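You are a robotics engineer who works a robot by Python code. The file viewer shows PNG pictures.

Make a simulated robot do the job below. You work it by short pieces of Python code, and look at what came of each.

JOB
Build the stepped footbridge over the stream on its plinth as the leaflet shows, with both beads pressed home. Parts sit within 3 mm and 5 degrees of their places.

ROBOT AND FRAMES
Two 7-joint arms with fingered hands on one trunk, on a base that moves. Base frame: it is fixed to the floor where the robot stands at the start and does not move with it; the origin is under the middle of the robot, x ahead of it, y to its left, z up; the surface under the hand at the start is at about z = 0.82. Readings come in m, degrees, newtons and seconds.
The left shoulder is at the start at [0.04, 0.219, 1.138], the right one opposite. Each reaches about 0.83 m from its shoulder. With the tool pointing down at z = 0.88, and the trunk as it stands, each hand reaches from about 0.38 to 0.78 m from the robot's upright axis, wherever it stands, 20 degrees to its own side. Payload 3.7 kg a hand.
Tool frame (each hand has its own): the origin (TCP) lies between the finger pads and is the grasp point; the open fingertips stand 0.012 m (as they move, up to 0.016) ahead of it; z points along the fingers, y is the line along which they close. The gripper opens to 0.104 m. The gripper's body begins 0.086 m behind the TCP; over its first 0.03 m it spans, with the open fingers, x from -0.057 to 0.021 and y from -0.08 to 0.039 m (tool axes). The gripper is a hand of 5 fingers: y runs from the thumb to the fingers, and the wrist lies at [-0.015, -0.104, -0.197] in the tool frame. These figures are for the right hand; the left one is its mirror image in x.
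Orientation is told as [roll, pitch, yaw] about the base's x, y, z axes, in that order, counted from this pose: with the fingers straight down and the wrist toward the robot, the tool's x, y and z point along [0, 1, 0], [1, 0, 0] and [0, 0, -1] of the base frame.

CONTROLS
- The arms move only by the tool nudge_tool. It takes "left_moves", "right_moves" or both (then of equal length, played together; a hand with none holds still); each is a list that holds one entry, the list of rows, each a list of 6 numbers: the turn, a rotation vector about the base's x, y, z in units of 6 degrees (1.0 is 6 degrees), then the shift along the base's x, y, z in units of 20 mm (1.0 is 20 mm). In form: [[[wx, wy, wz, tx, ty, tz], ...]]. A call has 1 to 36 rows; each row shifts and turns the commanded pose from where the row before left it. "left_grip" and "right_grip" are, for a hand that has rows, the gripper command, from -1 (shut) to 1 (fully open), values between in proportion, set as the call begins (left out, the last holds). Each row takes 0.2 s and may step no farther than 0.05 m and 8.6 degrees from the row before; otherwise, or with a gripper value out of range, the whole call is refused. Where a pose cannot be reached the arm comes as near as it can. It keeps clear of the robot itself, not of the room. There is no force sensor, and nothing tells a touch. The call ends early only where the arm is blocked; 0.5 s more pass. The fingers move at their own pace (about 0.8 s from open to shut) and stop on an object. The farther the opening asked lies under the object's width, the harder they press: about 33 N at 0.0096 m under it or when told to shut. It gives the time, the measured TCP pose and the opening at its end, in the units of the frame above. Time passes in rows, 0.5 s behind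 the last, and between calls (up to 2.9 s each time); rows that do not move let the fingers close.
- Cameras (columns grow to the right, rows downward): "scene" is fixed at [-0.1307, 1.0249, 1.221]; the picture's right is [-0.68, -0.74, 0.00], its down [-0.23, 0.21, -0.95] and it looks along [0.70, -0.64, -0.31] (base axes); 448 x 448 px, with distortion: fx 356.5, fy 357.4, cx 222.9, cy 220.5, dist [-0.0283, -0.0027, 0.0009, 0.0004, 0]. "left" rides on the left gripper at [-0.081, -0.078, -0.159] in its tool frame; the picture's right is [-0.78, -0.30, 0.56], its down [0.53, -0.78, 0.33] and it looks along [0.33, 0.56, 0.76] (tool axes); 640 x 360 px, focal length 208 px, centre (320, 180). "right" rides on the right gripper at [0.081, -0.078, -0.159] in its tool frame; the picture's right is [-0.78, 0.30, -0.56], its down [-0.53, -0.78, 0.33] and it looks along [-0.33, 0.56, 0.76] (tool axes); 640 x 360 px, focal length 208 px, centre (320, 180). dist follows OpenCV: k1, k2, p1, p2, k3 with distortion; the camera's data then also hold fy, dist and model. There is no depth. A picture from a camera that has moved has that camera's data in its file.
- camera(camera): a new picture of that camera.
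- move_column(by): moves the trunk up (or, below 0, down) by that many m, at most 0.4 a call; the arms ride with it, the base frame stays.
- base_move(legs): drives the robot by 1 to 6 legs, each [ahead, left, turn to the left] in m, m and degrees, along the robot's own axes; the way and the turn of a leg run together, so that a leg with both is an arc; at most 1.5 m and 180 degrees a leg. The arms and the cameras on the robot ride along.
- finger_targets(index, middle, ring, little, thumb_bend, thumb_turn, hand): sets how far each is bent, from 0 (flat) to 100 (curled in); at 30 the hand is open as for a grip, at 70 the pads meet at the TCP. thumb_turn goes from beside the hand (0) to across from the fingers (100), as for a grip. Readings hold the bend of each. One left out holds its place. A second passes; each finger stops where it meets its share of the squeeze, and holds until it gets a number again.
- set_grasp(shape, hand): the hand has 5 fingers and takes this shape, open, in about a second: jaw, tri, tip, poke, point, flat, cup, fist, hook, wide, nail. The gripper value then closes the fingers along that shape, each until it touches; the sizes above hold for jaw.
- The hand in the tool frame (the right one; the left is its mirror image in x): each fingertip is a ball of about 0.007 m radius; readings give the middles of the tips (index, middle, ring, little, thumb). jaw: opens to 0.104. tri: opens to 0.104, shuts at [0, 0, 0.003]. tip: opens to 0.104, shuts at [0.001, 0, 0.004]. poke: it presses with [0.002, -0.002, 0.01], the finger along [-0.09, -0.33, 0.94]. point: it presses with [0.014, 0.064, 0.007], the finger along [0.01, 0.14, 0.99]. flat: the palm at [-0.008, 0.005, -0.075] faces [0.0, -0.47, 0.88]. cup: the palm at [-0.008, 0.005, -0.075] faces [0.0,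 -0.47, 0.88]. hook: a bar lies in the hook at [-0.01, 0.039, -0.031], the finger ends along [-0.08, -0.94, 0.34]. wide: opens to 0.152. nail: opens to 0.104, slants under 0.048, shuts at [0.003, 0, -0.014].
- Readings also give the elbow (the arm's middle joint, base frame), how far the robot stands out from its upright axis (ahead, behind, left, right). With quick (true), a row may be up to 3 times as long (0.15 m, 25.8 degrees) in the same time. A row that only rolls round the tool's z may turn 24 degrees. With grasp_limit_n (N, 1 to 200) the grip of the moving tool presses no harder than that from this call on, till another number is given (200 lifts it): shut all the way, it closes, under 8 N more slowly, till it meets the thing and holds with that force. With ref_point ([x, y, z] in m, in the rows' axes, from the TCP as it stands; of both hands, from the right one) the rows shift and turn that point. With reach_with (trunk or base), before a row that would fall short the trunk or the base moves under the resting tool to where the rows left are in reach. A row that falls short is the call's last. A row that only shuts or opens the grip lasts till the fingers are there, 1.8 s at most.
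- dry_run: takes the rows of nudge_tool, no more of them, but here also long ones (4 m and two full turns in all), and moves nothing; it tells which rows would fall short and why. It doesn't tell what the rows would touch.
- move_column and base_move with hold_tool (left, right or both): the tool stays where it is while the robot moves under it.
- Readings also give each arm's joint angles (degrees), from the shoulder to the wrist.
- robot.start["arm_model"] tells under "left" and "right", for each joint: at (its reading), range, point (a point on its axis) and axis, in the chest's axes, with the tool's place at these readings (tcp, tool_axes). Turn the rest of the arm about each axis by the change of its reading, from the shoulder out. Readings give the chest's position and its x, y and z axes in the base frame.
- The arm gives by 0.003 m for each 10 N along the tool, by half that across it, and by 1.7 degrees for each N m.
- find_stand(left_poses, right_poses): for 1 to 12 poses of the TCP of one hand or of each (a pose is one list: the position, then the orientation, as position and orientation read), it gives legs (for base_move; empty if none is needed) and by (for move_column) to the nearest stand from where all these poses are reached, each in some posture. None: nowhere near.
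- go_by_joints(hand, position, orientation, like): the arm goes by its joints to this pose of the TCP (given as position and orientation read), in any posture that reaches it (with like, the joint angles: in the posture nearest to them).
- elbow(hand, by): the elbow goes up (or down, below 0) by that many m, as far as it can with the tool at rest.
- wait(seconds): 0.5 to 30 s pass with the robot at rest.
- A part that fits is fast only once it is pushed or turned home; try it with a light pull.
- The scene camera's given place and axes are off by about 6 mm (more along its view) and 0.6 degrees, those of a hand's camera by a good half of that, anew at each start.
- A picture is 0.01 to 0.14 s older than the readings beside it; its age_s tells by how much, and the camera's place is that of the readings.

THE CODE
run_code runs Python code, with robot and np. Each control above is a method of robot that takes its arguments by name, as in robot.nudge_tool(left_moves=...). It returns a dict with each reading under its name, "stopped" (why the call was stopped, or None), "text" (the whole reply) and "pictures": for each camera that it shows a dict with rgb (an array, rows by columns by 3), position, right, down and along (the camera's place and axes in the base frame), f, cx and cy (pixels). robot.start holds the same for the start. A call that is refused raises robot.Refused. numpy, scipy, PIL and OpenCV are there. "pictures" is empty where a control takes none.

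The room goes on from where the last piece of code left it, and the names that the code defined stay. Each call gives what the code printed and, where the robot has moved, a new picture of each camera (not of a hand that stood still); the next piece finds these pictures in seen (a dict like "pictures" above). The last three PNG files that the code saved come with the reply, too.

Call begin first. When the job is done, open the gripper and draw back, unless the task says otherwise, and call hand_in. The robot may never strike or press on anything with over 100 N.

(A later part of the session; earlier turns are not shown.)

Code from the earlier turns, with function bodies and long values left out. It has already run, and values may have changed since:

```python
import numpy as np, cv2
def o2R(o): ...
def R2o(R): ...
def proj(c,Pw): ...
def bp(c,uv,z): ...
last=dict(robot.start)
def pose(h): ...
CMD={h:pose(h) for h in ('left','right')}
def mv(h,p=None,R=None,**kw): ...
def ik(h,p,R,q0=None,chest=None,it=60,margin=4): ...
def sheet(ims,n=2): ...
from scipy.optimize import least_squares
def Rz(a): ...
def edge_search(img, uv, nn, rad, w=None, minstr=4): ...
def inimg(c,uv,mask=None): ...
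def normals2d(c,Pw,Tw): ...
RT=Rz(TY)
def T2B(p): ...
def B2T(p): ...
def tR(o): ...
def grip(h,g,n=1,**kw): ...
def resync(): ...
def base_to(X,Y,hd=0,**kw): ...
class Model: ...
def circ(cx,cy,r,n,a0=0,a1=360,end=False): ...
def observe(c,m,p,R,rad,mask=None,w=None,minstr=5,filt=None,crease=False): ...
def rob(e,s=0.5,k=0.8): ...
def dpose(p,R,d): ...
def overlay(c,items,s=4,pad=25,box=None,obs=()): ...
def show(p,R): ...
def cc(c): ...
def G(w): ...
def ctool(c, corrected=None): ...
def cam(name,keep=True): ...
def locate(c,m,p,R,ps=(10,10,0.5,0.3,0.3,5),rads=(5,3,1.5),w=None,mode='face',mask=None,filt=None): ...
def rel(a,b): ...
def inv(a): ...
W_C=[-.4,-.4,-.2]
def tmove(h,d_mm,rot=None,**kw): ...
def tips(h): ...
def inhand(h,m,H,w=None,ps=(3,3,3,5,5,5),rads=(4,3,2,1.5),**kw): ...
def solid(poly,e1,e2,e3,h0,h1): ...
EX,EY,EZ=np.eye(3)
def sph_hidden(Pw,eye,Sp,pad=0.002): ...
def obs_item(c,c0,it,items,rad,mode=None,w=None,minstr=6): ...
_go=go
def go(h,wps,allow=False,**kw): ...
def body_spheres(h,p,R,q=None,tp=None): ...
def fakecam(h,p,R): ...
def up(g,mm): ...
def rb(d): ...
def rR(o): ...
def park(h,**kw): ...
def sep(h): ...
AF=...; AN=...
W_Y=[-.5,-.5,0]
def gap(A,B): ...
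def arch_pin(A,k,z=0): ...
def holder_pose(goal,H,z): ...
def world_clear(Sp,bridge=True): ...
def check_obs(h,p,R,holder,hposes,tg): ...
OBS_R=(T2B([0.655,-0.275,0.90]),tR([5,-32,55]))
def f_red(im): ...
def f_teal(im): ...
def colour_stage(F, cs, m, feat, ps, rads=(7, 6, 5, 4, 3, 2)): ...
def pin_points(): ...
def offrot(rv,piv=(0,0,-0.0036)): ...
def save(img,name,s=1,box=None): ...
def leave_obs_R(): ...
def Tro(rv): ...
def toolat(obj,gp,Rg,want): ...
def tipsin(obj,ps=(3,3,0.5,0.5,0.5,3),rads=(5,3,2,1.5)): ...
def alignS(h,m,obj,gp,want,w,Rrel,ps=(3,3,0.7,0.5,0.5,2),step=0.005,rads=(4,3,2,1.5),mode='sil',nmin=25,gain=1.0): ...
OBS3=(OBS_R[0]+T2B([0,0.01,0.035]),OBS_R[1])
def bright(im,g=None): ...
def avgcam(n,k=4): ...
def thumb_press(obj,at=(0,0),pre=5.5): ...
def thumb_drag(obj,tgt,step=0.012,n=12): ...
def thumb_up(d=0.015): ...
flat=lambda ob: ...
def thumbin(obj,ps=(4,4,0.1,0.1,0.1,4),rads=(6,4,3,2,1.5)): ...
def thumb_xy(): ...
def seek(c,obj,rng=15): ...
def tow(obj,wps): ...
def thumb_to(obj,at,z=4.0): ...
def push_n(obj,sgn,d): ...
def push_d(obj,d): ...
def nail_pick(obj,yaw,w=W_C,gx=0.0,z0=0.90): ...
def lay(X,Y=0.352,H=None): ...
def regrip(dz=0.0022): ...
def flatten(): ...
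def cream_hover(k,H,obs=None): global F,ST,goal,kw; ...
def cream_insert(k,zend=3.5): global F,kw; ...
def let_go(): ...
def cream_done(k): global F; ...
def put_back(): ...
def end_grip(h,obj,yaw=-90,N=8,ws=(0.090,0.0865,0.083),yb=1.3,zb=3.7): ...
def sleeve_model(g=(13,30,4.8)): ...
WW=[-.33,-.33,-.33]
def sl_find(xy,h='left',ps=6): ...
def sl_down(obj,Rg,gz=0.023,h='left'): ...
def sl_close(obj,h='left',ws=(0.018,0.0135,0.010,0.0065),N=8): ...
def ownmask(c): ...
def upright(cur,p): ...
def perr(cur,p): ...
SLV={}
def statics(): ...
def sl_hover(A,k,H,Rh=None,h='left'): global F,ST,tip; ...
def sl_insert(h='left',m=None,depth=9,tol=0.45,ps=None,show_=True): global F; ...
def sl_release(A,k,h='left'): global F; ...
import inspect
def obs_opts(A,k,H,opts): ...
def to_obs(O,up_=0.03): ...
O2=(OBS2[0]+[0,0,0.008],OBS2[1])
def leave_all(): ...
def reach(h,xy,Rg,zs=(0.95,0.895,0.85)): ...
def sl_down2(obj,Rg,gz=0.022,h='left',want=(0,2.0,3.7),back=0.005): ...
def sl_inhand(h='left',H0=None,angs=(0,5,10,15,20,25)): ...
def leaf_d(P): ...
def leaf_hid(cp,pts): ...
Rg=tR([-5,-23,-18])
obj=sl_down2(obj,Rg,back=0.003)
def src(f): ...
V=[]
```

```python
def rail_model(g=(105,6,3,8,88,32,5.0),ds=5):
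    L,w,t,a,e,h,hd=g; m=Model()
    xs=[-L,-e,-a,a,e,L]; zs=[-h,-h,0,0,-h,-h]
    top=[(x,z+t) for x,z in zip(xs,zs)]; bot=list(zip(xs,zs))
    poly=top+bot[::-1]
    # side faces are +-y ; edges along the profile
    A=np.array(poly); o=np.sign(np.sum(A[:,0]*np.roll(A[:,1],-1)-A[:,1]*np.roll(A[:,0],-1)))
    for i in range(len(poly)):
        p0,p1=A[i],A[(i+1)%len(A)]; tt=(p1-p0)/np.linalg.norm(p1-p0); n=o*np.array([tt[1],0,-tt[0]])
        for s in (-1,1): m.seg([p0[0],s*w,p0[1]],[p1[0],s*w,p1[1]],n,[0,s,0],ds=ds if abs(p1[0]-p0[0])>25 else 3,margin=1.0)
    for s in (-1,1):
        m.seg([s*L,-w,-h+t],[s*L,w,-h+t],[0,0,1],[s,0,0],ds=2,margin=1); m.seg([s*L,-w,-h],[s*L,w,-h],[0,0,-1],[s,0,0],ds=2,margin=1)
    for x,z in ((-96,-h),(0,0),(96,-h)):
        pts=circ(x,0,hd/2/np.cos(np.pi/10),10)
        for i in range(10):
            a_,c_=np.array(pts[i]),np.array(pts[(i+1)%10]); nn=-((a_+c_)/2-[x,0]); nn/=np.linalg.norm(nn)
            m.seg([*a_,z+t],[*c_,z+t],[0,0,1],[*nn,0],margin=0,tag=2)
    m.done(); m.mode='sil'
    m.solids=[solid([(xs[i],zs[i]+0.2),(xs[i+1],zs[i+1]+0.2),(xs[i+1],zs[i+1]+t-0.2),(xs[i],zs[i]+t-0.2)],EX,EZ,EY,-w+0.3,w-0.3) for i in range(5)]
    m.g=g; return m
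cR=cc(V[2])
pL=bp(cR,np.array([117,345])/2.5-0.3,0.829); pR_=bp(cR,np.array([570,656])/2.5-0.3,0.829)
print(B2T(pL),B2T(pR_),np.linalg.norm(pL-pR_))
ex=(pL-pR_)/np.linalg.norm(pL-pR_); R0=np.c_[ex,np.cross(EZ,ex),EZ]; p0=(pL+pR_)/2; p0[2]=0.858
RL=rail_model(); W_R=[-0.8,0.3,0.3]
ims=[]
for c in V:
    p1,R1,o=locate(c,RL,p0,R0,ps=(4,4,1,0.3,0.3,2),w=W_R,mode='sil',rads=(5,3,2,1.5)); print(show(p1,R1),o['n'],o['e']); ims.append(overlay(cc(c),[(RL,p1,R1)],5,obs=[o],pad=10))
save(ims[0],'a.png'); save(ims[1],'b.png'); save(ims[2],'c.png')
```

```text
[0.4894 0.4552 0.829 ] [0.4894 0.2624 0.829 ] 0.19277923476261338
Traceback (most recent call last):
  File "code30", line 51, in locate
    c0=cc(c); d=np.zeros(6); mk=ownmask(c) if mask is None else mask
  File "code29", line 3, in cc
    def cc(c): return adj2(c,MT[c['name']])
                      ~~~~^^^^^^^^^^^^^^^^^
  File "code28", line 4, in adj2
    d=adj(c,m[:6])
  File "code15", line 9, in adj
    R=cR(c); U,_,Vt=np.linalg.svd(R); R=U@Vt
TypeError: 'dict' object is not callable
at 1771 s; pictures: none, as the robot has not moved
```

```python
import linecache,re
def cR(c): return np.stack([c['right'],c['down'],c['along']],1)
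ims=[]; PS=[]
for c in V:
    p1,R1,o=locate(c,RL,p0,R0,ps=(4,4,1,0.3,0.3,2),w=W_R,mode='sil',rads=(5,3,2,1.5)); print(show(p1,R1),o['n'],o['e']); ims.append(overlay(cc(c),[(RL,p1,R1)],5,obs=[o],pad=10)); PS.append((p1,R1))
save(ims[0],'a.png'); save(ims[1],'b.png'); save(ims[2],'c.png')
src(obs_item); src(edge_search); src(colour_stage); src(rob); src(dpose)
```

```text
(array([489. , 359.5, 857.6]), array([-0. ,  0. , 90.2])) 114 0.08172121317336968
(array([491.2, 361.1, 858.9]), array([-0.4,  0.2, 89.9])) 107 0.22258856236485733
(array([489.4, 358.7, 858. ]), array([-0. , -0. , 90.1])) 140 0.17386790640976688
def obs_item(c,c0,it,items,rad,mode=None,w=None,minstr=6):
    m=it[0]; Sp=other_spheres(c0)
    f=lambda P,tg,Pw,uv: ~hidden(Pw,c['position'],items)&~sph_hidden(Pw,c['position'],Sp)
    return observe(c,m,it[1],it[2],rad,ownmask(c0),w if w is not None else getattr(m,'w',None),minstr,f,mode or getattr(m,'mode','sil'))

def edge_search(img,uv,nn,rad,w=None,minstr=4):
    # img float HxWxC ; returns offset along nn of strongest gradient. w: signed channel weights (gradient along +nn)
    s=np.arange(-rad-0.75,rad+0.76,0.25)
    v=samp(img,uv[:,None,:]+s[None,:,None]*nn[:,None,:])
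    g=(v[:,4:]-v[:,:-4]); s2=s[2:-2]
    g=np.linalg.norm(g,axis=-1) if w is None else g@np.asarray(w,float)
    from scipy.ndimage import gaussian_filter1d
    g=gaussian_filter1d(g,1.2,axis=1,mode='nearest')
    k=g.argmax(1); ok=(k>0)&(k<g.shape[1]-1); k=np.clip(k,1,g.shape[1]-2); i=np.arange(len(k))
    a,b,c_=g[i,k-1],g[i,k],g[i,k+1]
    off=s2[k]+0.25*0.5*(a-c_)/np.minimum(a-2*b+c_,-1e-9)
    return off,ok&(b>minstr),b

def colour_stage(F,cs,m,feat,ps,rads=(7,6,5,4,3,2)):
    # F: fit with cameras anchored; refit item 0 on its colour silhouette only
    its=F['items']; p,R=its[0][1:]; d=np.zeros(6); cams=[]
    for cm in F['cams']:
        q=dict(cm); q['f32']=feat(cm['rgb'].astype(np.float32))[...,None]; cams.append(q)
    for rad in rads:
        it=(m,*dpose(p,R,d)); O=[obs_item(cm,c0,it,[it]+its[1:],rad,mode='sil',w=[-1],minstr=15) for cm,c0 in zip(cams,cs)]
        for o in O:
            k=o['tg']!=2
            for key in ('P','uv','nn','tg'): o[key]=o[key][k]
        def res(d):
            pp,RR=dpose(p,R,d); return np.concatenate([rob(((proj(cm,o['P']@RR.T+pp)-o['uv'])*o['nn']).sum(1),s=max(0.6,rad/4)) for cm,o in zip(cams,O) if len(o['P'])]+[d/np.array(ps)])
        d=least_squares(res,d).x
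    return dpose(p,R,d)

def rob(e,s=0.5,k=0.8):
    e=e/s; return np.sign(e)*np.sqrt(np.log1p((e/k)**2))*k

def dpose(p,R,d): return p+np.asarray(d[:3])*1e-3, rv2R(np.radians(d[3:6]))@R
at 1771 s; pictures: a.png, b.png, c.png
```

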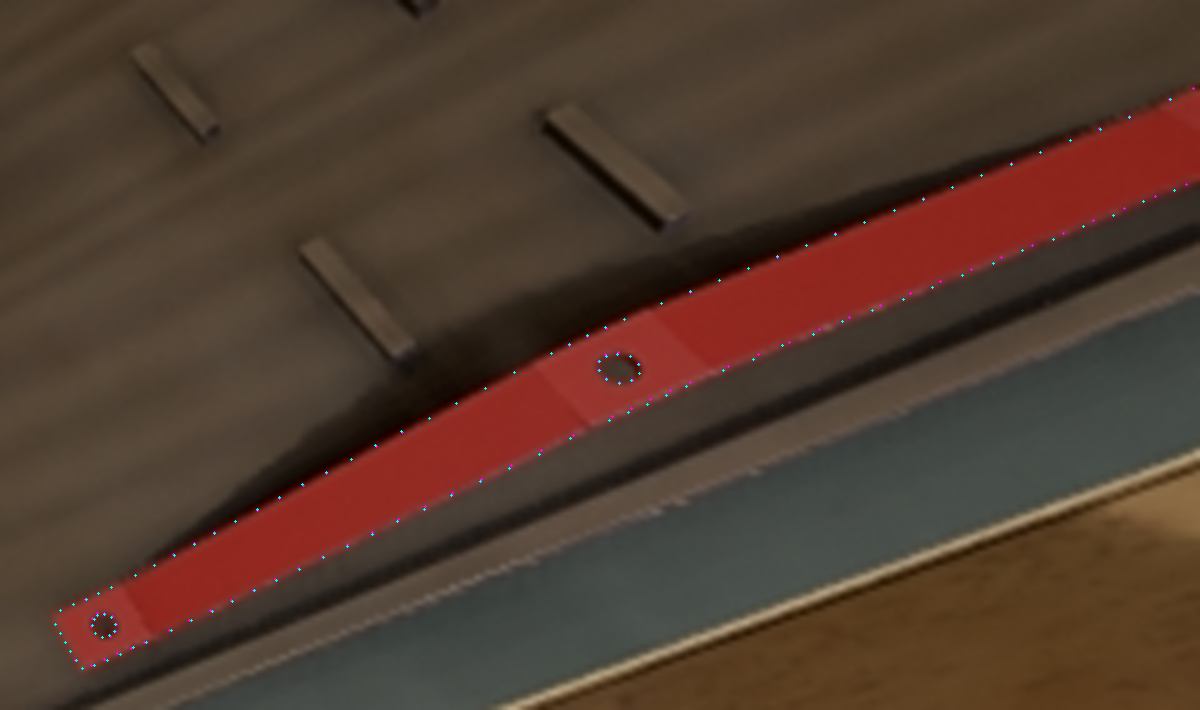

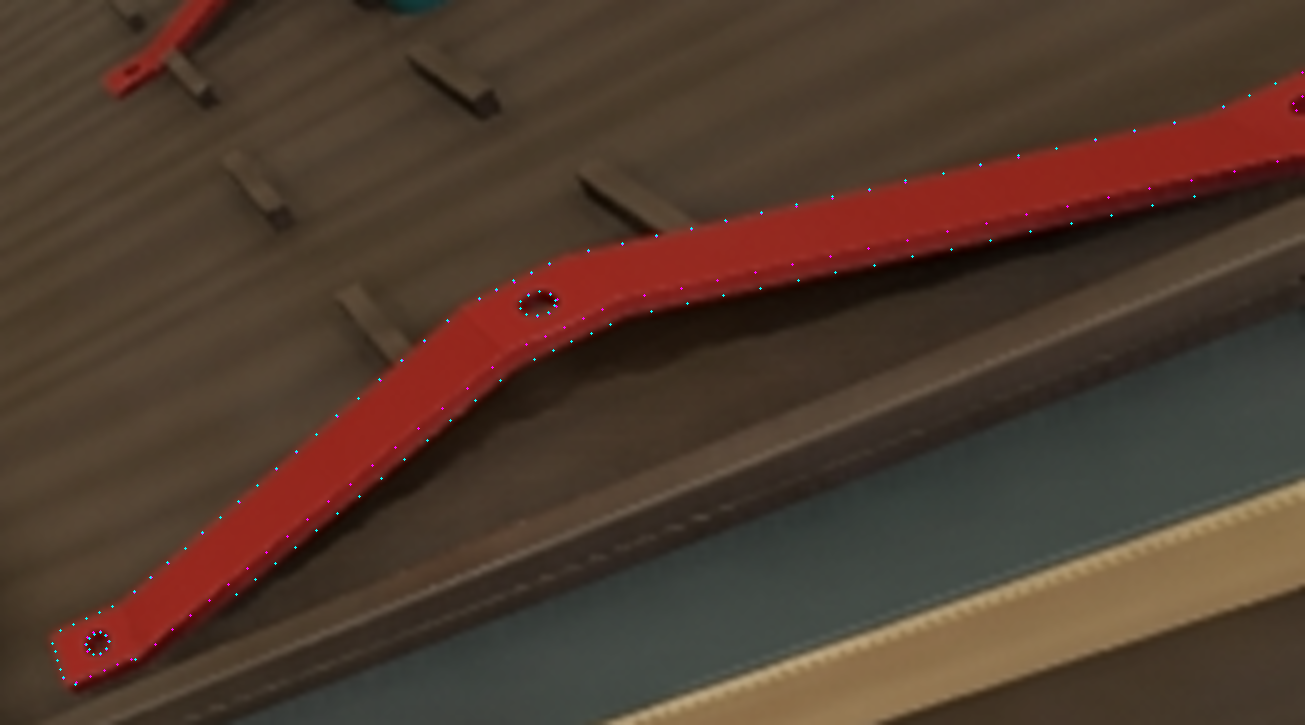

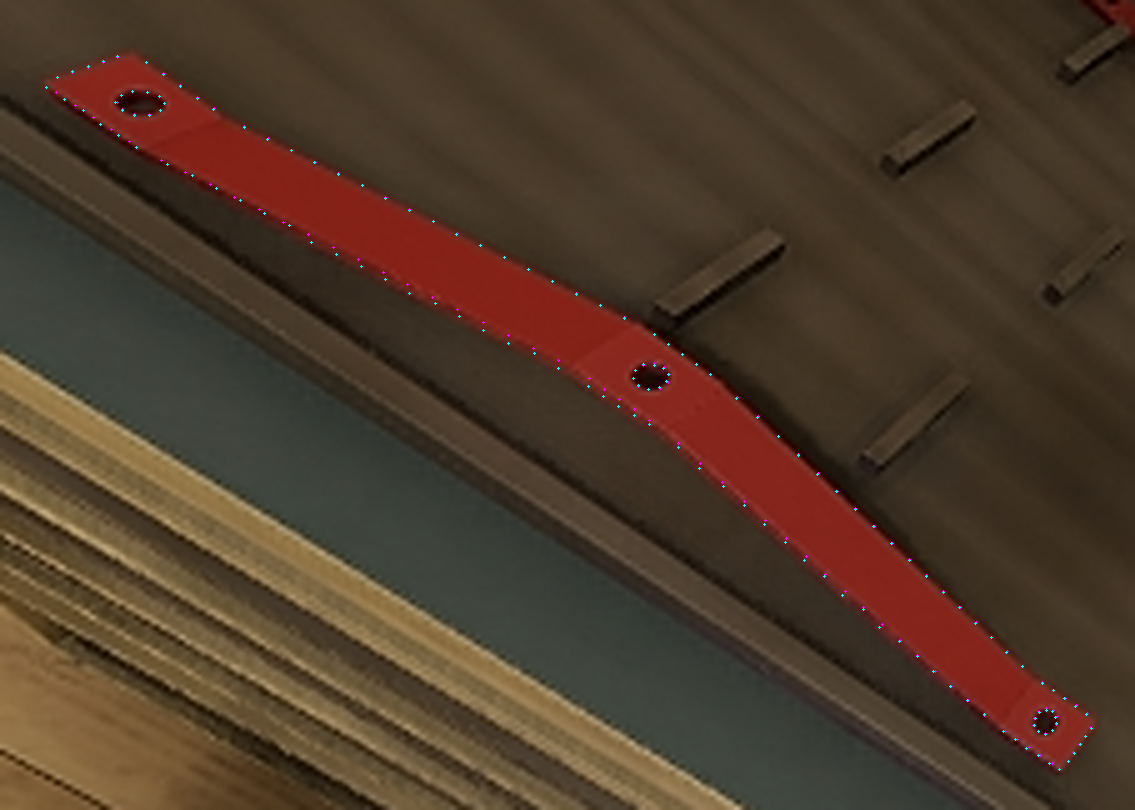

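```python
def warp(P,tg,g0,g):
    P=P*1000; L0,w0,t0,a0,e0,h0,d0=g0; L,w,t,a,e,h,d=g; ax=np.abs(P[:,0]); s=np.sign(P[:,0])
    pr0=np.interp(ax,[0,a0,e0,L0],[0,0,-h0,-h0]); topf=(P[:,2]-pr0)/t0
    x=s*np.interp(ax,[0,a0,e0,L0],[0,a,e,L]); y=P[:,1]*w/w0; z=pr0*h/h0+topf*t
    hole=tg==2; cx=np.round(P[:,0]/96)*96
    x=np.where(hole,cx+(P[:,0]-cx)*d/d0,x); y=np.where(hole,P[:,1]*d/d0,y)
    return np.c_[x,y,z]*1e-3
g=np.array(RL.g,float)
for it in range(3):
    RL=rail_model(tuple(g),ds=3); g0=g.copy(); CS=[cc(c) for c in V]
    OO=[observe(c0,RL,*ps_,1.5,ownmask(c),W_R,crease='sil') for c0,c,ps_ in zip(CS,V,PS)]
    def res(x):
        out=[]
        for i,(c0,o,ps_) in enumerate(zip(CS,OO,PS)):
            pp,RR=dpose(*ps_,x[7+6*i:13+6*i]); out.append(rob(((proj(c0,warp(o['P'],o['tg'],g0,x[:7])@RR.T+pp)-o['uv'])*o['nn']).sum(1)))
        return np.concatenate(out+[(x[:7]-g0)/2,x[7:]/2])
    s=least_squares(res,np.r_[g0,np.zeros(18)]); g=s.x[:7]; PS=[dpose(*ps_,s.x[7+6*i:13+6*i]) for i,ps_ in enumerate(PS)]
    print(np.round(g,2),np.median(np.abs(s.fun))*0.5,np.round(np.sqrt(np.diag(np.linalg.inv(s.jac.T@s.jac)))[:7],2)); print([show(*p) for p in PS])
```

```text
[105.1    5.82   3.82   7.97  88.15  33.51   4.73] 0.11398931167992496 [0.18 0.05 0.24 0.44 0.59 0.7  0.12]
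[(array([488.7, 360.2, 859.9]), array([-0.3,  1.3, 90.1])), (array([490.1, 361.6, 859.7]), array([-2.5,  0.7, 89.6])), (array([489.2, 358.5, 858.2]), array([-1. , -0.3, 90.2]))]
[105.12   5.78   3.72   7.86  88.15  34.49   4.7 ] 0.1042771533471363 [0.18 0.05 0.25 0.43 0.58 0.72 0.12]
[(array([488.4, 360.7, 862. ]), array([-0.4,  2. , 90. ])), (array([489.5, 361.8, 860.5]), array([-3.8,  0.7, 89.5])), (array([489. , 358.2, 859. ]), array([-1.6, -0.5, 90.3]))]
[105.13   5.77   3.63   7.76  88.13  35.25   4.67] 0.10003889387301425 [0.18 0.05 0.26 0.43 0.58 0.75 0.12]
[(array([488.3, 361. , 863.4]), array([-0.5,  2.4, 89.9])), (array([489. , 361.9, 861.1]), array([-4.7,  0.8, 89.5])), (array([488.8, 358.1, 859.7]), array([-2. , -0.7, 90.4]))]
at 1771 s; pictures: none, as the robot has not moved
```

```python
RL=rail_model((105,5.85,3.6,8,88,32,4.75),ds=5); W_R=[-0.5,0.7,0.0]; RL.w=W_R
go('right',[(T2B([0.53,0.24,1.03]),tR([0,-10,10])),(T2B([0.50,0.08,1.06]),tR([0,0,10])),(rb([0.50,-0.22,1.08]),rR([0,0,20]))],step=0.03)
Rg=tR([0,0,0]); obj=(T2B([0.489,0.3595,0.858]),RT@Rz(90))
grip('left',G(0.026),n=2,grasp_limit_n=200)
go('left',[(T2B([0.489,0.3595,0.96]),Rg),(T2B([0.489,0.3595,0.895]),Rg)],step=0.025)
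c=cam('left'); p1,R1,o=locate(c,RL,*obj,ps=(4,4,0.3,0.2,0.2,2),w=W_R,mode='sil',rads=(6,4,3,2,1.5)); obj=(p1,R1); print(show(*obj),o['n'],o['e'])
save(overlay(cc(c),[(RL,*obj)],5,obs=[o],pad=20),'a.png'); print(tips('left'))
```

```text
NOTE {'right hand out of reach, approached as far as the arm can': 'row 8 (row 8: joint 2 at its end (1 is at the shoulder); short by 0.003 m and 5.0 degrees)'}
right t=1772.8 [0.4729 0.3401 0.9661] [-7.3 44.8 18.1] err mm [ -50.2  284.2 -113.9] deg [-25.2  37.7 -10.1] w 0.026
Traceback (most recent call last):
  File "code265", line 2, in <module>
    go('right',[(T2B([0.53,0.24,1.03]),tR([0,-10,10])),(T2B([0.50,0.08,1.06]),tR([0,0,10])),(rb([0.50,-0.22,1.08]),rR([0,0,20]))],step=0.03)
    ~~^^^^^^^^^^^^^^^^^^^^^^^^^^^^^^^^^^^^^^^^^^^^^^^^^^^^^^^^^^^^^^^^^^^^^^^^^^^^^^^^^^^^^^^^^^^^^^^^^^^^^^^^^^^^^^^^^^^^^^^^^^^^^^^^^^^^^^
  File "code48", line 6, in go
    if r.get('bad') and not allow: raise Short('move fell short')
                                   ^^^^^^^^^^^^^^^^^^^^^^^^^^^^^^
Short: move fell short
at 1773 s; pictures: scene, right
```

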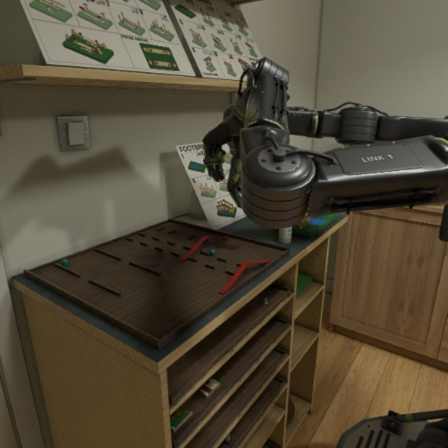

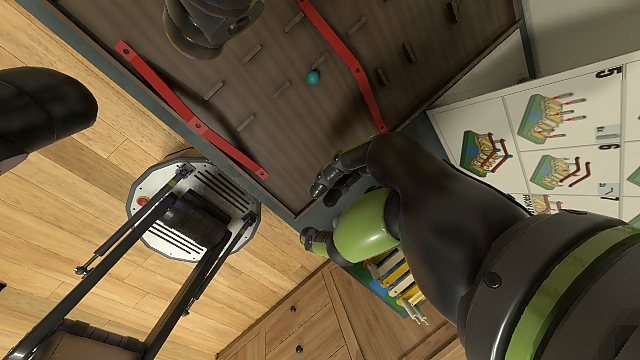

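```python
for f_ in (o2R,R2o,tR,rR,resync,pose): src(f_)
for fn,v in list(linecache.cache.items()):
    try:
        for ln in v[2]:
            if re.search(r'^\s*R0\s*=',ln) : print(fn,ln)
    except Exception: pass
# which globals do helper functions rely on?
import dis,builtins
used={}
def names(co):
    for ins in dis.get_instructions(co):
        if ins.opname in('LOAD_GLOBAL',): yield ins.argval
    for k in co.co_consts:
        if hasattr(k,'co_code'): yield from names(k)
for k,v in list(globals().items()):
    if hasattr(v,'__code__') and v.__code__.co_filename.startswith('code'):
        for n_ in names(v.__code__):
            if n_ in globals() and not callable(globals()[n_]) and not inspect.ismodule(globals()[n_]): used.setdefault(n_,set()).add(k)
for k,v in used.items(): print(k,sorted(v)[:7])
print(last['right_joint angles'],last['right_position'] if 'right_position' in last else list(last.keys()))
```

```text
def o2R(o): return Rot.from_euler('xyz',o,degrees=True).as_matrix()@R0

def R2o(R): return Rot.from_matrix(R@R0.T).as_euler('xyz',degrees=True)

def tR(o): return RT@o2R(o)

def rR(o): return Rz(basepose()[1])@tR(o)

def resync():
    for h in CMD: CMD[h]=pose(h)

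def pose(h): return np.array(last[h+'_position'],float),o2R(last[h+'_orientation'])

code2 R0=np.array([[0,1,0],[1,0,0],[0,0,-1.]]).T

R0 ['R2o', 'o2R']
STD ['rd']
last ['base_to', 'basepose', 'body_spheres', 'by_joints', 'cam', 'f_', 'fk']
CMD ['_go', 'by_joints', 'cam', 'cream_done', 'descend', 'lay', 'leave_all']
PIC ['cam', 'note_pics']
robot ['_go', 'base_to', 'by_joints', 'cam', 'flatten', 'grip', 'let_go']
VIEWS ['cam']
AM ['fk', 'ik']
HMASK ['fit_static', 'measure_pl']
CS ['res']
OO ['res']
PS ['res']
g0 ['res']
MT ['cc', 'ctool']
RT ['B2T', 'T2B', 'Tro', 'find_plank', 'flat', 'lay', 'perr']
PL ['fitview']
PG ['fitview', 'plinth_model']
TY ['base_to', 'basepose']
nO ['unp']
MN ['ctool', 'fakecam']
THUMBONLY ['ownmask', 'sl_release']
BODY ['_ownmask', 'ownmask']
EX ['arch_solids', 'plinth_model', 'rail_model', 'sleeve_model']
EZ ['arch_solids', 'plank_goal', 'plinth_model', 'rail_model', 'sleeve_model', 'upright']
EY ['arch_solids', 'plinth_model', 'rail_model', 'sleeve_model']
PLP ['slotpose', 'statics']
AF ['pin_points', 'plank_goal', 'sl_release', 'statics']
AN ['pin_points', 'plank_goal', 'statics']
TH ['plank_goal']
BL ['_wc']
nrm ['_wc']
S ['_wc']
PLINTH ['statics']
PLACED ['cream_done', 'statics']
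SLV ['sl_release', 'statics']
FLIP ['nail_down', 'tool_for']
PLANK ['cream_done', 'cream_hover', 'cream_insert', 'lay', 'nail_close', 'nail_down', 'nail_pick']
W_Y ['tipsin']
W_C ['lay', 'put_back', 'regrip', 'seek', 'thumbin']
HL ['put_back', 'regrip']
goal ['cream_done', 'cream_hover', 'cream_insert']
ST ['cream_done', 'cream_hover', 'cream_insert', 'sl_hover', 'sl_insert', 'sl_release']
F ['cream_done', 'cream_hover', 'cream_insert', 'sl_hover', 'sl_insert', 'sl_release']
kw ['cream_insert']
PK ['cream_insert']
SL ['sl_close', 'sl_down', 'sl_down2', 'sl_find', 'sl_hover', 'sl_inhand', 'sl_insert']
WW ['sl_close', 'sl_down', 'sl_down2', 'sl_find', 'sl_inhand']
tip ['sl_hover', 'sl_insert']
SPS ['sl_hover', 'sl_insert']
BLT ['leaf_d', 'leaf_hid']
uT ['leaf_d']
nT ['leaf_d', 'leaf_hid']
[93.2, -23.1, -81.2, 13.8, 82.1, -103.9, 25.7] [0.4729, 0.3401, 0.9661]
at 1773 s; pictures: none, as the robot has not moved
```

```python
R0=np.array([[0,1,0],[1,0,0],[0,0,-1.]]).T
import copy
PROT={k:copy.deepcopy(globals()[k]) for k in ('R0','RT','TY','EX','EY','EZ','BL','nrm')}
PROTF={k:v for k,v in globals().items() if hasattr(v,'__code__') and k not in ('f','f_','res','v')}
def guard():
    for k,v in PROT.items(): assert np.array_equal(globals()[k],v),k+' overwritten'
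    for k in PROTF: assert callable(globals()[k]),k+' overwritten'
if '_go0' not in globals():
    _go0=_go
    def _go(*a,**k):
        guard(); return _go0(*a,**k)
PROTF['_go']=_go
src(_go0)
resync(); print(np.round(B2T(CMD['right'][0]),3),R2o(CMD['right'][1]),np.round(B2T(CMD['left'][0]),3),R2o(CMD['left'][1]))
r=go('right',[(T2B([0.53,0.235,0.965]),tR([0,-5,10]))],step=0.02,ang=5,dry=True)
```

```text
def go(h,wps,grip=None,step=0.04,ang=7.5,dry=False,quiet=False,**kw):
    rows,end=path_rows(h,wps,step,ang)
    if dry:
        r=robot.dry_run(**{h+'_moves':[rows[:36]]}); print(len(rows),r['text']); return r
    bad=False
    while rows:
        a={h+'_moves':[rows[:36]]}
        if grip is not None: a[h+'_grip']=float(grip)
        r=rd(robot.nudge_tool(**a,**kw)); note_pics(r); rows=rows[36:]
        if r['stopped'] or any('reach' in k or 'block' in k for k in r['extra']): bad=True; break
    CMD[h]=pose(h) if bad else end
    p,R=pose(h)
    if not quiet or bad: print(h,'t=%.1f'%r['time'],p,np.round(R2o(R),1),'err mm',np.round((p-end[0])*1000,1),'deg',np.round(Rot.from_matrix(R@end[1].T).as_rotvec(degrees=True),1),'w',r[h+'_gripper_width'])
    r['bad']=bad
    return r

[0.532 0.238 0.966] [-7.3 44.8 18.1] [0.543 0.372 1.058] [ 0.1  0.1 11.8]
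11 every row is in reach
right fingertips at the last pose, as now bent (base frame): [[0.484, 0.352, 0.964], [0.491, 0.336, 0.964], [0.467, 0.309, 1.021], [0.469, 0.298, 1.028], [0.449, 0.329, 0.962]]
at 1773 s; pictures: scene
```

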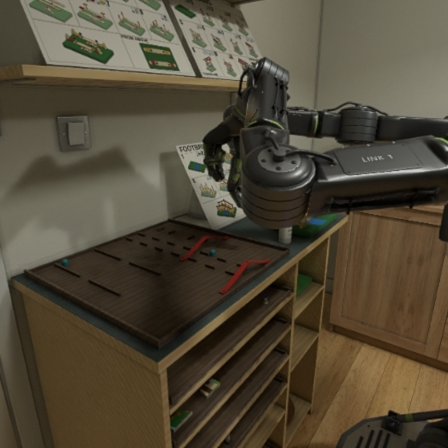

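```python
go('right',[(T2B([0.53,0.235,0.965]),tR([0,-5,10]))],step=0.02,ang=5)
go('right',[(T2B([0.53,0.22,1.03]),tR([0,-5,10])),(T2B([0.50,0.08,1.06]),tR([0,0,10])),(rb([0.50,-0.22,1.08]),rR([0,0,20]))],step=0.03)
print(last['right_joint angles'])
Rg=tR([0,0,0]); obj=(T2B([0.489,0.3595,0.858]),RT@Rz(90))
grip('left',G(0.026),n=2,grasp_limit_n=200)
go('left',[(T2B([0.489,0.3595,0.96]),Rg),(T2B([0.489,0.3595,0.895]),Rg)],step=0.025)
c=cam('left'); p1,R1,o=locate(c,RL,*obj,ps=(4,4,0.3,0.2,0.2,2),w=W_R,mode='sil',rads=(6,4,3,2,1.5)); obj=(p1,R1); print(show(*obj),o['n'],o['e'])
save(overlay(cc(c),[(RL,*obj)],5,obs=[o],pad=20),'a.png'); print(tips('left'))
```

```text
right t=1775.5 [0.4692 0.3362 0.9665] [ 0.2 -4.8 21.6] err mm [-2.7 -0.6  1.5] deg [0.1 0.3 0. ] w 0.026
right t=1779.1 [0.5189 0.0562 1.081 ] [ 0.2  0.  31.8] err mm [-4.2  0.4  1. ] deg [0.2 0.1 0. ] w 0.026
[101.9, 58.3, -78.6, 108.1, 83.8, -76.6, 31.8]
left t=1781.9 [0.4063 0.4474 0.8972] [ 0.1  0.1 11.8] err mm [-0.4 -3.1  2.2] deg [0.1 0.1 0.2] w 0.0238
(array([489.4, 360. , 858. ]), array([-0. ,  0. , 90.1])) 64 0.16697062184331313
[[-9.2, 20.2, 4.5], [6.8, 19.5, 4.1], [0.4, -20.5, 3.4]]
at 1782 s; pictures: scene, right, left, a.png
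```

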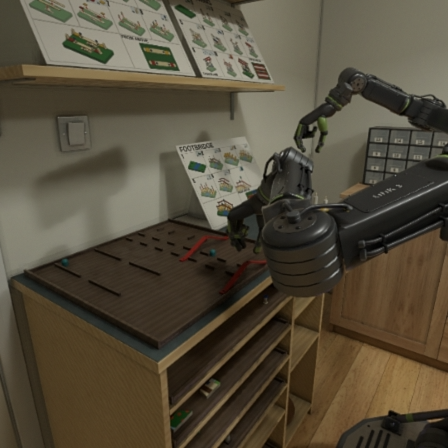

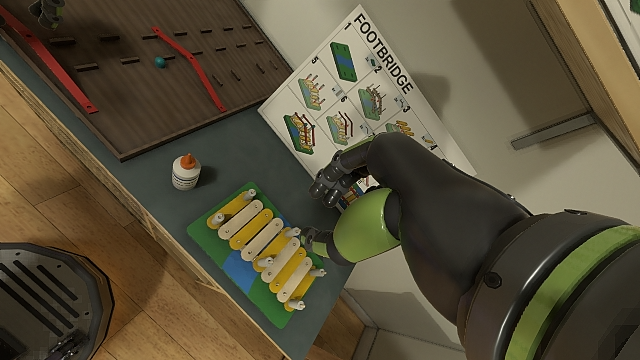

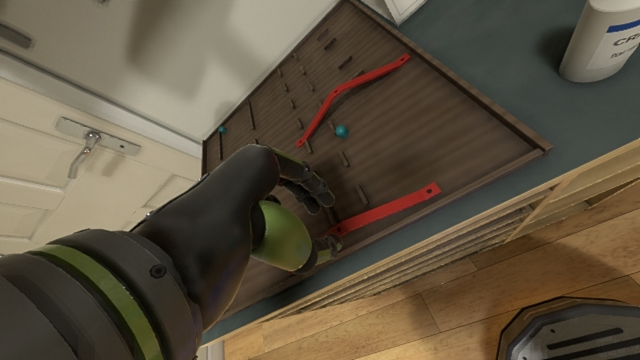

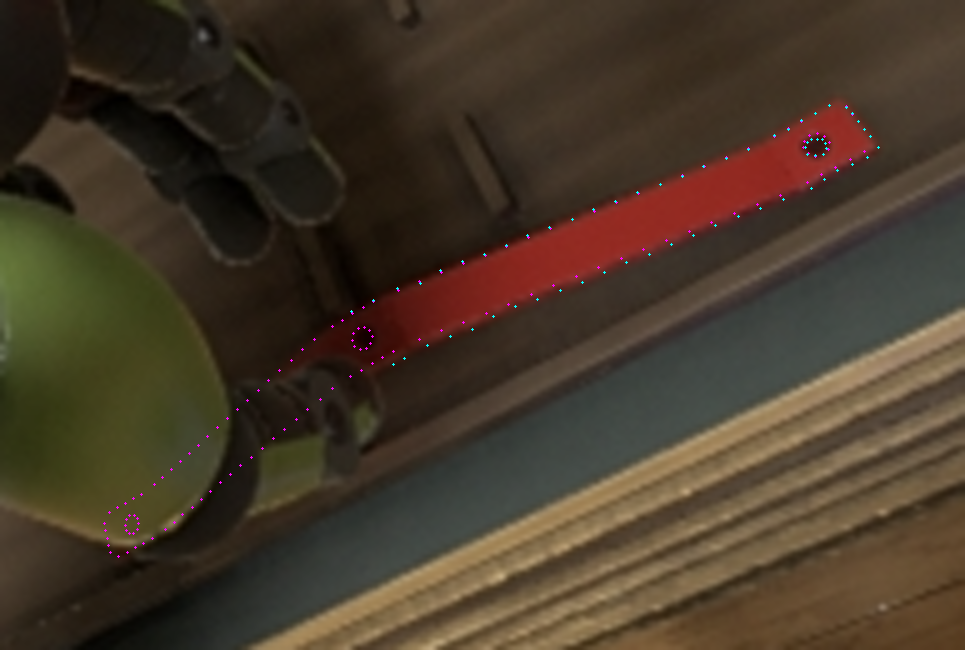

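```python
def rl_down(obj,Rg,h='left',want=(0,0.3,3.0)):
    gp=np.array([0,0,0.0018]); want=np.array(want,float); Rrel=obj[1].T@Rg; ps=(3,3,0.1,0.1,0.1,1.5)
    for dz in (14,3,0):
        obj,c,o,t=alignS(h,RL,obj,gp,None,W_R,Rrel,ps=ps,nmin=25); e=t[0]*1000-want-Rg.T@[0,0,-dz]; tmove(h,e,step=0.006,quiet=True)
    for i in range(5):
        obj,c,o,t=alignS(h,RL,obj,gp,None,W_R,Rrel,ps=ps,nmin=25); e=t[0]*1000-want
        if np.abs(e*[0.6,0.8,1]).max()<0.6: break
        tmove(h,e*0.7,step=0.003,quiet=True)
    save(bright(overlay(cc(c),[(RL,*obj)],5,obs=[o],pad=20),1.4),'a.png'); return obj
obj=rl_down(obj,Rg)
```

```text
seen [ 4.  -0.1 36.5] [-0.2 -0.1  0.1] e 0.14 n 61 [489.4 360.  858. ]
 seen [-2.4  0.1 18.5] [-0.1 -0.1 -0.1] e 0.17 n 62 [487.7 361.  858. ]
 seen [1.3 0.5 5.7] [-0.1 -0.2 -0. ] e 0.13 n 59 [489.1 360.7 858. ]
 seen [-0.1  0.6  2.7] [-0.2 -0.3  0.2] e 0.13 n 57 [489.8 362.7 858. ]
at 1785 s; pictures: scene, left, a.png
```

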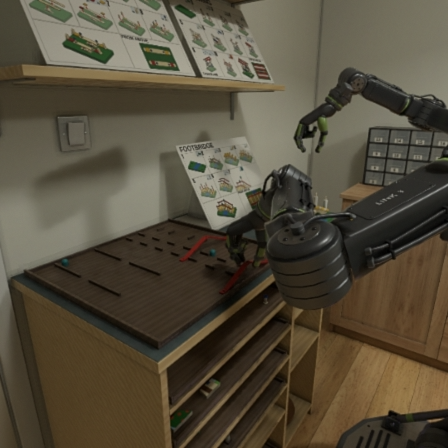

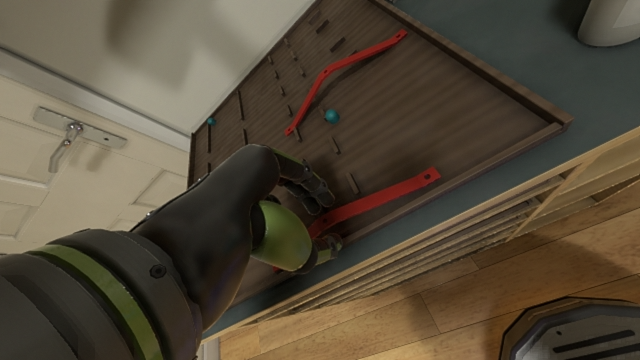

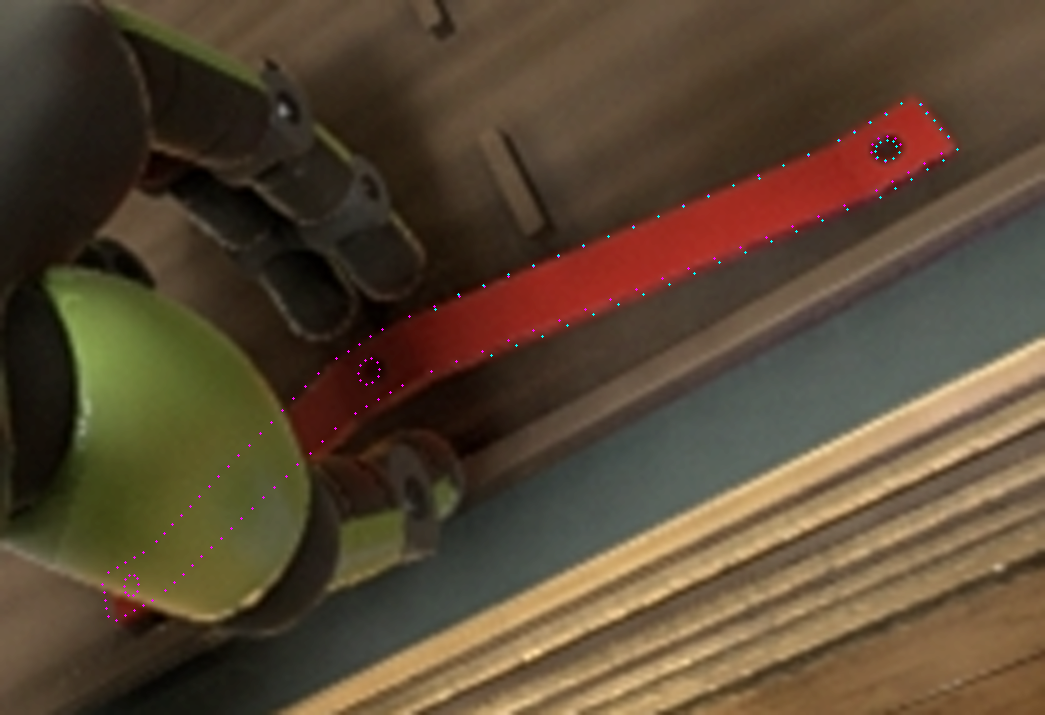

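```python
for w_ in (0.020,0.016,0.0125,0.009):
    grip('left',G(w_),n=2,grasp_limit_n=8); print(w_,round(sep('left'),1),tips('left'))
c=cam('left'); p1,R1,o=locate(c,RL,*obj,ps=(3,3,1,3,1,2),w=W_R,mode='sil',rads=(4,3,2,1.5)); HL=rel(ctool(c),(p1,R1)); print(show(p1,R1),o['n'],o['e']); a=bright(overlay(cc(c),[(RL,p1,R1)],5,obs=[o],pad=20),1.4)
mv('left',CMD['left'][0]+[0,0,0.012],step=0.004,quiet=True)
HL,c,cur,o=inhand('left',RL,HL,W_R,ps=(2,2,2,4,4,3),mode='sil',rads=(6,4,3,2,1.5)); print(show(*cur),sep('left'),tips('left'))
save(a,'a.png'); save(bright(overlay(cc(c),[(RL,*cur)],5,obs=[o],pad=20),1.4),'b.png')
```

```text
0.02 23.8 [[-8.2, 14.2, 3.2], [8.6, 14.7, 2.4], [-1.0, -9.4, 0.2]]
0.016 24.1 [[-8.0, 13.6, 2.7], [9.3, 14.2, 1.6], [-0.9, -10.2, 0.9]]
0.0125 23.3 [[-8.4, 13.5, 4.5], [8.4, 12.7, 3.5], [-0.9, -10.2, 0.9]]
0.009 23.0 [[-8.2, 12.8, 3.9], [8.4, 12.7, 3.5], [-1.0, -10.2, 1.7]]
(array([490.3, 358.9, 858.1]), array([-0.2, -1.6, 88. ])) 56 0.1405105972413443
in hand [-2.5  0.8  5. ] shift [-0.2 -0.9 -0.4] rot [-0.1 -0.7 -0. ] e 0.16 n 61
(array([490.1, 359. , 869. ]), array([-0.2, -1. , 87.9])) 23.200000000000003 [[-8.7, 11.9, 2.4], [7.1, 12.7, 2.5], [-1.4, -10.9, 2.4]]
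at 1788 s; pictures: scene, left, a.png, b.png
```

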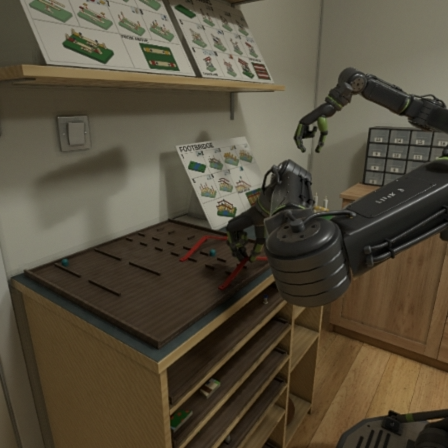

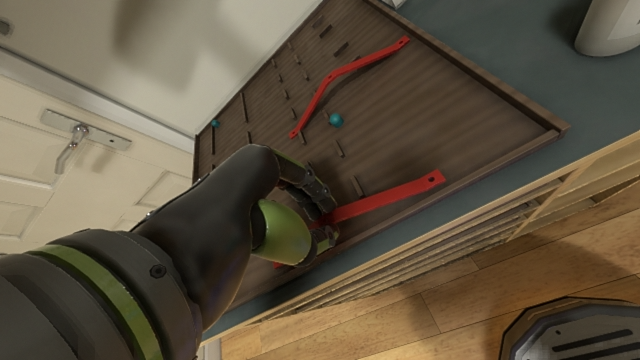

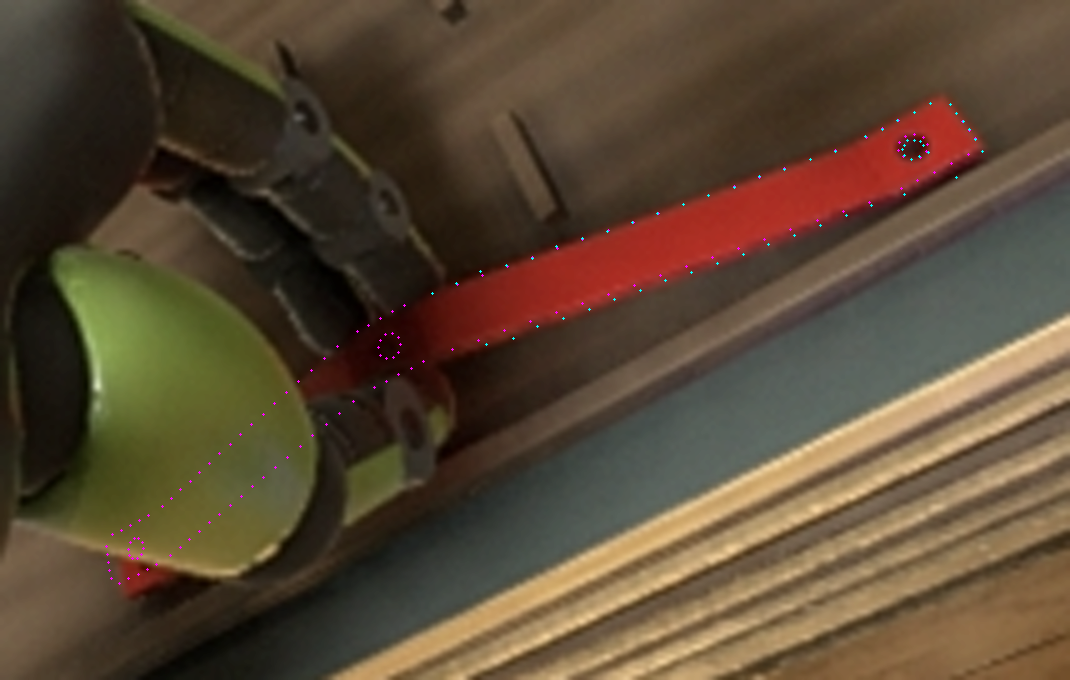

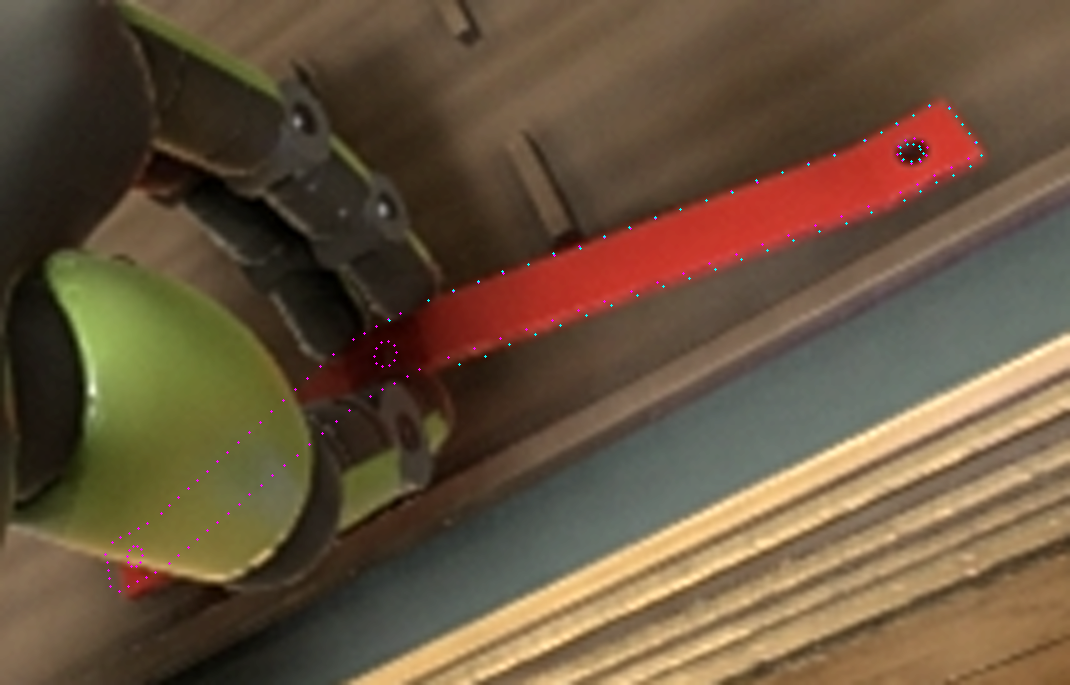

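```python
mv('left',np.r_[CMD['left'][0][:2],0.92],step=0.008,quiet=True); mv('left',np.r_[CMD['left'][0][:2],1.0],step=0.015,quiet=True); park('left',step=0.02)
H2,c,cur,o=inhand('left',RL,HL,W_R,ps=(2,2,2,4,4,3),mode='sil',rads=(6,4,3,2,1.5)); print(sep('left'))
base_to(0,-0.12,0)
H2,c,cur,o=inhand('left',RL,H2,W_R,ps=(2,2,2,4,4,3),mode='sil',rads=(6,4,3,2,1.5)); print(sep('left'))
def rail_goal(A):
    a,b=arch_pin(A,4,37.4),arch_pin(A,-4,37.4); ex_=(a-b); ex_[2]=0; ex_/=np.linalg.norm(ex_); return arch_pin(A,0,37.4),np.c_[ex_,np.cross(EZ,ex_),EZ]
for A in (AF,AN):
    g_=rail_goal(A); print(show(*g_),np.round((arch_pin(A,4,37.4)-g_[0])@g_[1]*1000,2),np.round((arch_pin(A,-4,37.4)-g_[0])@g_[1]*1000,2))
goal=rail_goal(AF); hps=[holder_pose(goal,H2,z) for z in (14,30,3)]
tg=[arch_pin(AF,k,50) for k in (-4,0,4)]
for O in (O2,(OBS3[0]+[0,0,0.02],OBS3[1]),OBS3,OBS_R): check_obs('right',*O,'left',hps,tg)
print(last['right_joint angles'])
```

```text
left t=1793.0 [0.456  0.4699 1.0635] [ 0.2  0.1 11.7] err mm [-0.8 -1.2  3.5] deg [ 0.2  0.1 -0.1] w 0.0134
in hand [-2.3  1.5  5.8] shift [0.2 0.6 0.8] rot [ 0.6 -0.7 -2. ] e 0.11 n 69
23.349999999999998
base (array([-0.0011, -0.1217]), 0.40000000000000036) t 1795.6 [0.574, 0.358, 0.501, 0.55]
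in hand [-1.8  1.7  6.8] shift [0.5 0.2 1. ] rot [ 0.5  0.3 -1.2] e 0.15 n 75
24.349999999999998
(array([570. , -88.3, 923.2]), array([ 0. ,  0. , 90.1])) [ 96.03   0.06 -31.9 ] [-95.97   0.06 -32.1 ]
(array([506.6, -88. , 923.2]), array([ 0. ,  0. , 90.1])) [ 96.03   0.06 -31.92] [-95.97   0.06 -32.08]
[ 65.  31. -60.  67. 119. -36. -54.] 0.0002 cam [ 0.506 -0.271  1.04 ] bridge 0.019 gap 0.067 uv [[195.0, 279.0], [193.0, 161.0], [171.0, 138.0]] hid [False False  True]
[ 68.  38. -61.  62. 123. -46. -57.] 0.0 cam [ 0.512 -0.353  1.054] bridge 0.058 gap 0.145 uv [[185.0, 187.0], [185.0, 110.0], [171.0, 98.0]] hid [False False  True]
[ 66.  37. -61.  61. 124. -46. -60.] 0.0001 cam [ 0.512 -0.353  1.034] bridge 0.053 gap 0.145 uv [[192.0, 172.0], [191.0, 95.0], [175.0, 85.0]] hid [False False  True]
[ 63.  36. -60.  57. 127. -47. -66.] 0.0 cam [ 0.512 -0.363  0.999] bridge 0.06 gap 0.159 uv [[204.0, 134.0], [201.0, 62.0], [182.0, 60.0]] hid [False False False]
[101.5, 58.1, -77.7, 107.9, 83.7, -77.2, 31.7]
at 1796 s; pictures: scene, right, left
```

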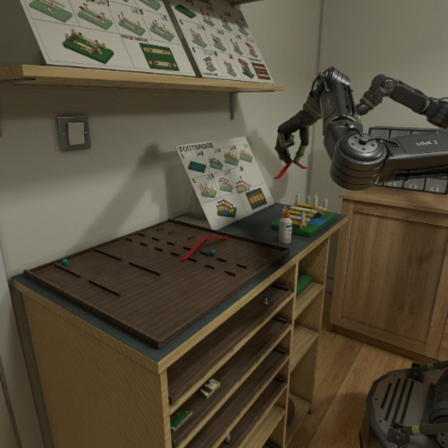

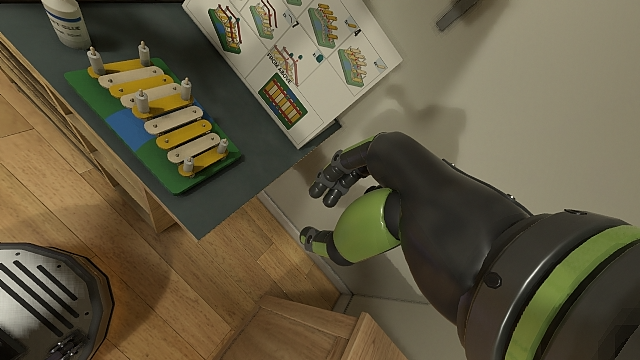

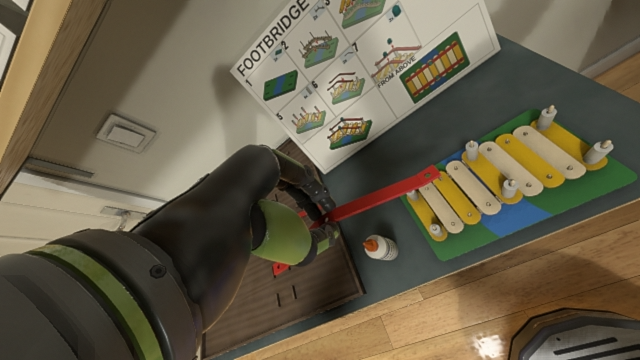

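```python
def info(c,m,pose_,Sph,mask):
    p,R=pose_; P,T,N,tg=m.elements(R.T@(c['position']-p),'sil'); Pw=P@R.T+p
    ok=((Pw-c['position'])@c['along'])>0.03
    if not ok.all(): return np.zeros((6,6)),0
    uv,nn=normals2d(c,Pw,T@R.T); ok=inimg(c,uv,mask)&~sph_hidden(Pw,c['position'],Sph)&(tg!=2)
    if ok.sum()==0: return np.zeros((6,6)),0
    J=np.stack([((proj(c,P[ok]@dpose(p,R,d)[1].T+dpose(p,R,d)[0])-uv[ok])*nn[ok]).sum(1) for d in np.eye(6)*0.05],1)/0.05
    return J.T@J/0.5**2,ok.sum()
HOLES=np.array([[-96,0,-32],[0,0,0],[96,0,-32.]])
def hole_sd(I,R):
    C=np.linalg.inv(I+np.eye(6)*0.02); out=[]
    for hh in HOLES:
        r=R@hh; J=np.c_[np.eye(3),-np.radians(1)*np.array([[0,-r[2],r[1]],[r[2],0,-r[0]],[-r[1],r[0],0]])]; Cc=J@C@J.T; out.append(np.sqrt(Cc[0,0]+Cc[1,1]+0.1*Cc[2,2]))
    return np.array(out)
def rail_observer(goal,H,n=5000,seed=1,top=8,margin=0.03):
    rng=np.random.default_rng(seed); hps=[holder_pose(goal,H,z) for z in (14,40,3)]; g14=up(goal,14)
    hs0=body_spheres('left',*hps[0]); hs=np.concatenate([body_spheres('left',p,R,ik('left',p,R)[0]) for p,R in hps])
    cl=cam('left',False); cr=cam('right',False); mkr=cv2.dilate(ownmask(cr),np.ones((9,9),np.uint8))
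    Ih,_=info(fakecam('left',*hps[0]),RL,g14,np.array([[0,0,-9,0.001]]),ownmask(cl)); print('holder only',hole_sd(Ih,goal[1]))
    for O in (O2,OBS3,OBS_R): print('known',hole_sd(Ih+info(fakecam('right',*O),RL,g14,hs0,mkr)[0],goal[1]))
    cand=[]; ctr=B2T(goal[0])
    for i in range(n):
        p=T2B([rng.uniform(0.36,0.68),rng.uniform(-0.42,-0.08),rng.uniform(0.80,1.0)]); o=[rng.uniform(-20,20),rng.uniform(-50,5),rng.uniform(-10,70)]; R=tR(o); c=fakecam('right',p,R)
        if c['position'][2]<0.95: continue
        tgw=HOLES*1e-3@goal[1].T+g14[0]
        if ((tgw-c['position'])@c['along']).min()<0.04: continue
        uv=proj(c,tgw)
        if not (inimg(c,uv,mkr).all() and uv.min()>25 and uv[:,0].max()<615 and uv[:,1].max()<335): continue
        Sp=body_spheres('right',p,R)
        if min(world_clear(Sp).values())<margin or gap(Sp,hs)<margin: continue
        I,k=info(c,RL,g14,hs0,mkr); cand.append((hole_sd(Ih+I,goal[1]).max(),p,o,k))
    cand.sort(key=lambda a:a[0]); out=[]; print(len(cand))
    for sc,p,o,k in cand[:80]:
        q,e=ik('right',p,tR(o),margin=10)
        if e>1e-3: continue
        Sp=body_spheres('right',p,tR(o),q)
        if min(world_clear(Sp).values())<margin or gap(Sp,hs)<margin: continue
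        out.append((p,tR(o))); print(round(sc,3),k,np.round(B2T(p),3),np.round(o),np.round(q),'cam',np.round(B2T(fakecam('right',p,tR(o))['position']),3),'gap',round(gap(Sp,hs),3))
        if len(out)>=top: break
    return out
out=rail_observer(goal,H2,n=12000)
```

```text
holder only [1.1977 2.1541 4.8426]
known [0.2174 0.344  1.553 ]
known [0.2054 0.2284 1.3011]
known [0.2012 0.1886 0.2818]
1788
0.146 88 [ 0.649 -0.262  0.885] [19.  2. 23.] [ 78.  31. -80.  59.  95. -52.   5.] cam [ 0.573 -0.266  1.065] gap 0.094
0.148 93 [ 0.674 -0.175  0.91 ] [16. -2. 39.] [ 81.  12. -75.  35. 102. -59. -20.] cam [ 0.589 -0.201  1.084] gap 0.066
0.148 96 [ 0.68  -0.201  0.928] [13. -9. 22.] [ 81.  27. -81.  64.  81. -43.  17.] cam [ 0.567 -0.202  1.088] gap 0.045
0.18 84 [ 0.649 -0.238  0.903] [ 11. -41.  21.] [ 53.  43. -65.  88.  14. -13.  60.] cam [ 0.47  -0.256  0.98 ] gap 0.105
0.182 93 [ 0.65  -0.235  0.914] [12.  2. 50.] [ 83.  19. -77.  38. 106. -68. -32.] cam [ 0.57  -0.261  1.09 ] gap 0.084
0.182 93 [ 0.623 -0.299  0.953] [20.  5.  9.] [ 85.  42. -81.  75.  87. -57.  31.] cam [ 0.556 -0.287  1.136] gap 0.099
0.187 82 [ 0.617 -0.321  0.932] [19.  5. 17.] [ 83.  43. -80.  72.  94. -57.  16.] cam [ 0.549 -0.316  1.115] gap 0.122
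0.188 89 [ 0.679 -0.249  0.953] [19. -9. 40.] [ 82.  23. -71.  39. 110. -61. -29.] cam [ 0.583 -0.296  1.116] gap 0.121
at 1796 s; pictures: none, as the robot has not moved
```

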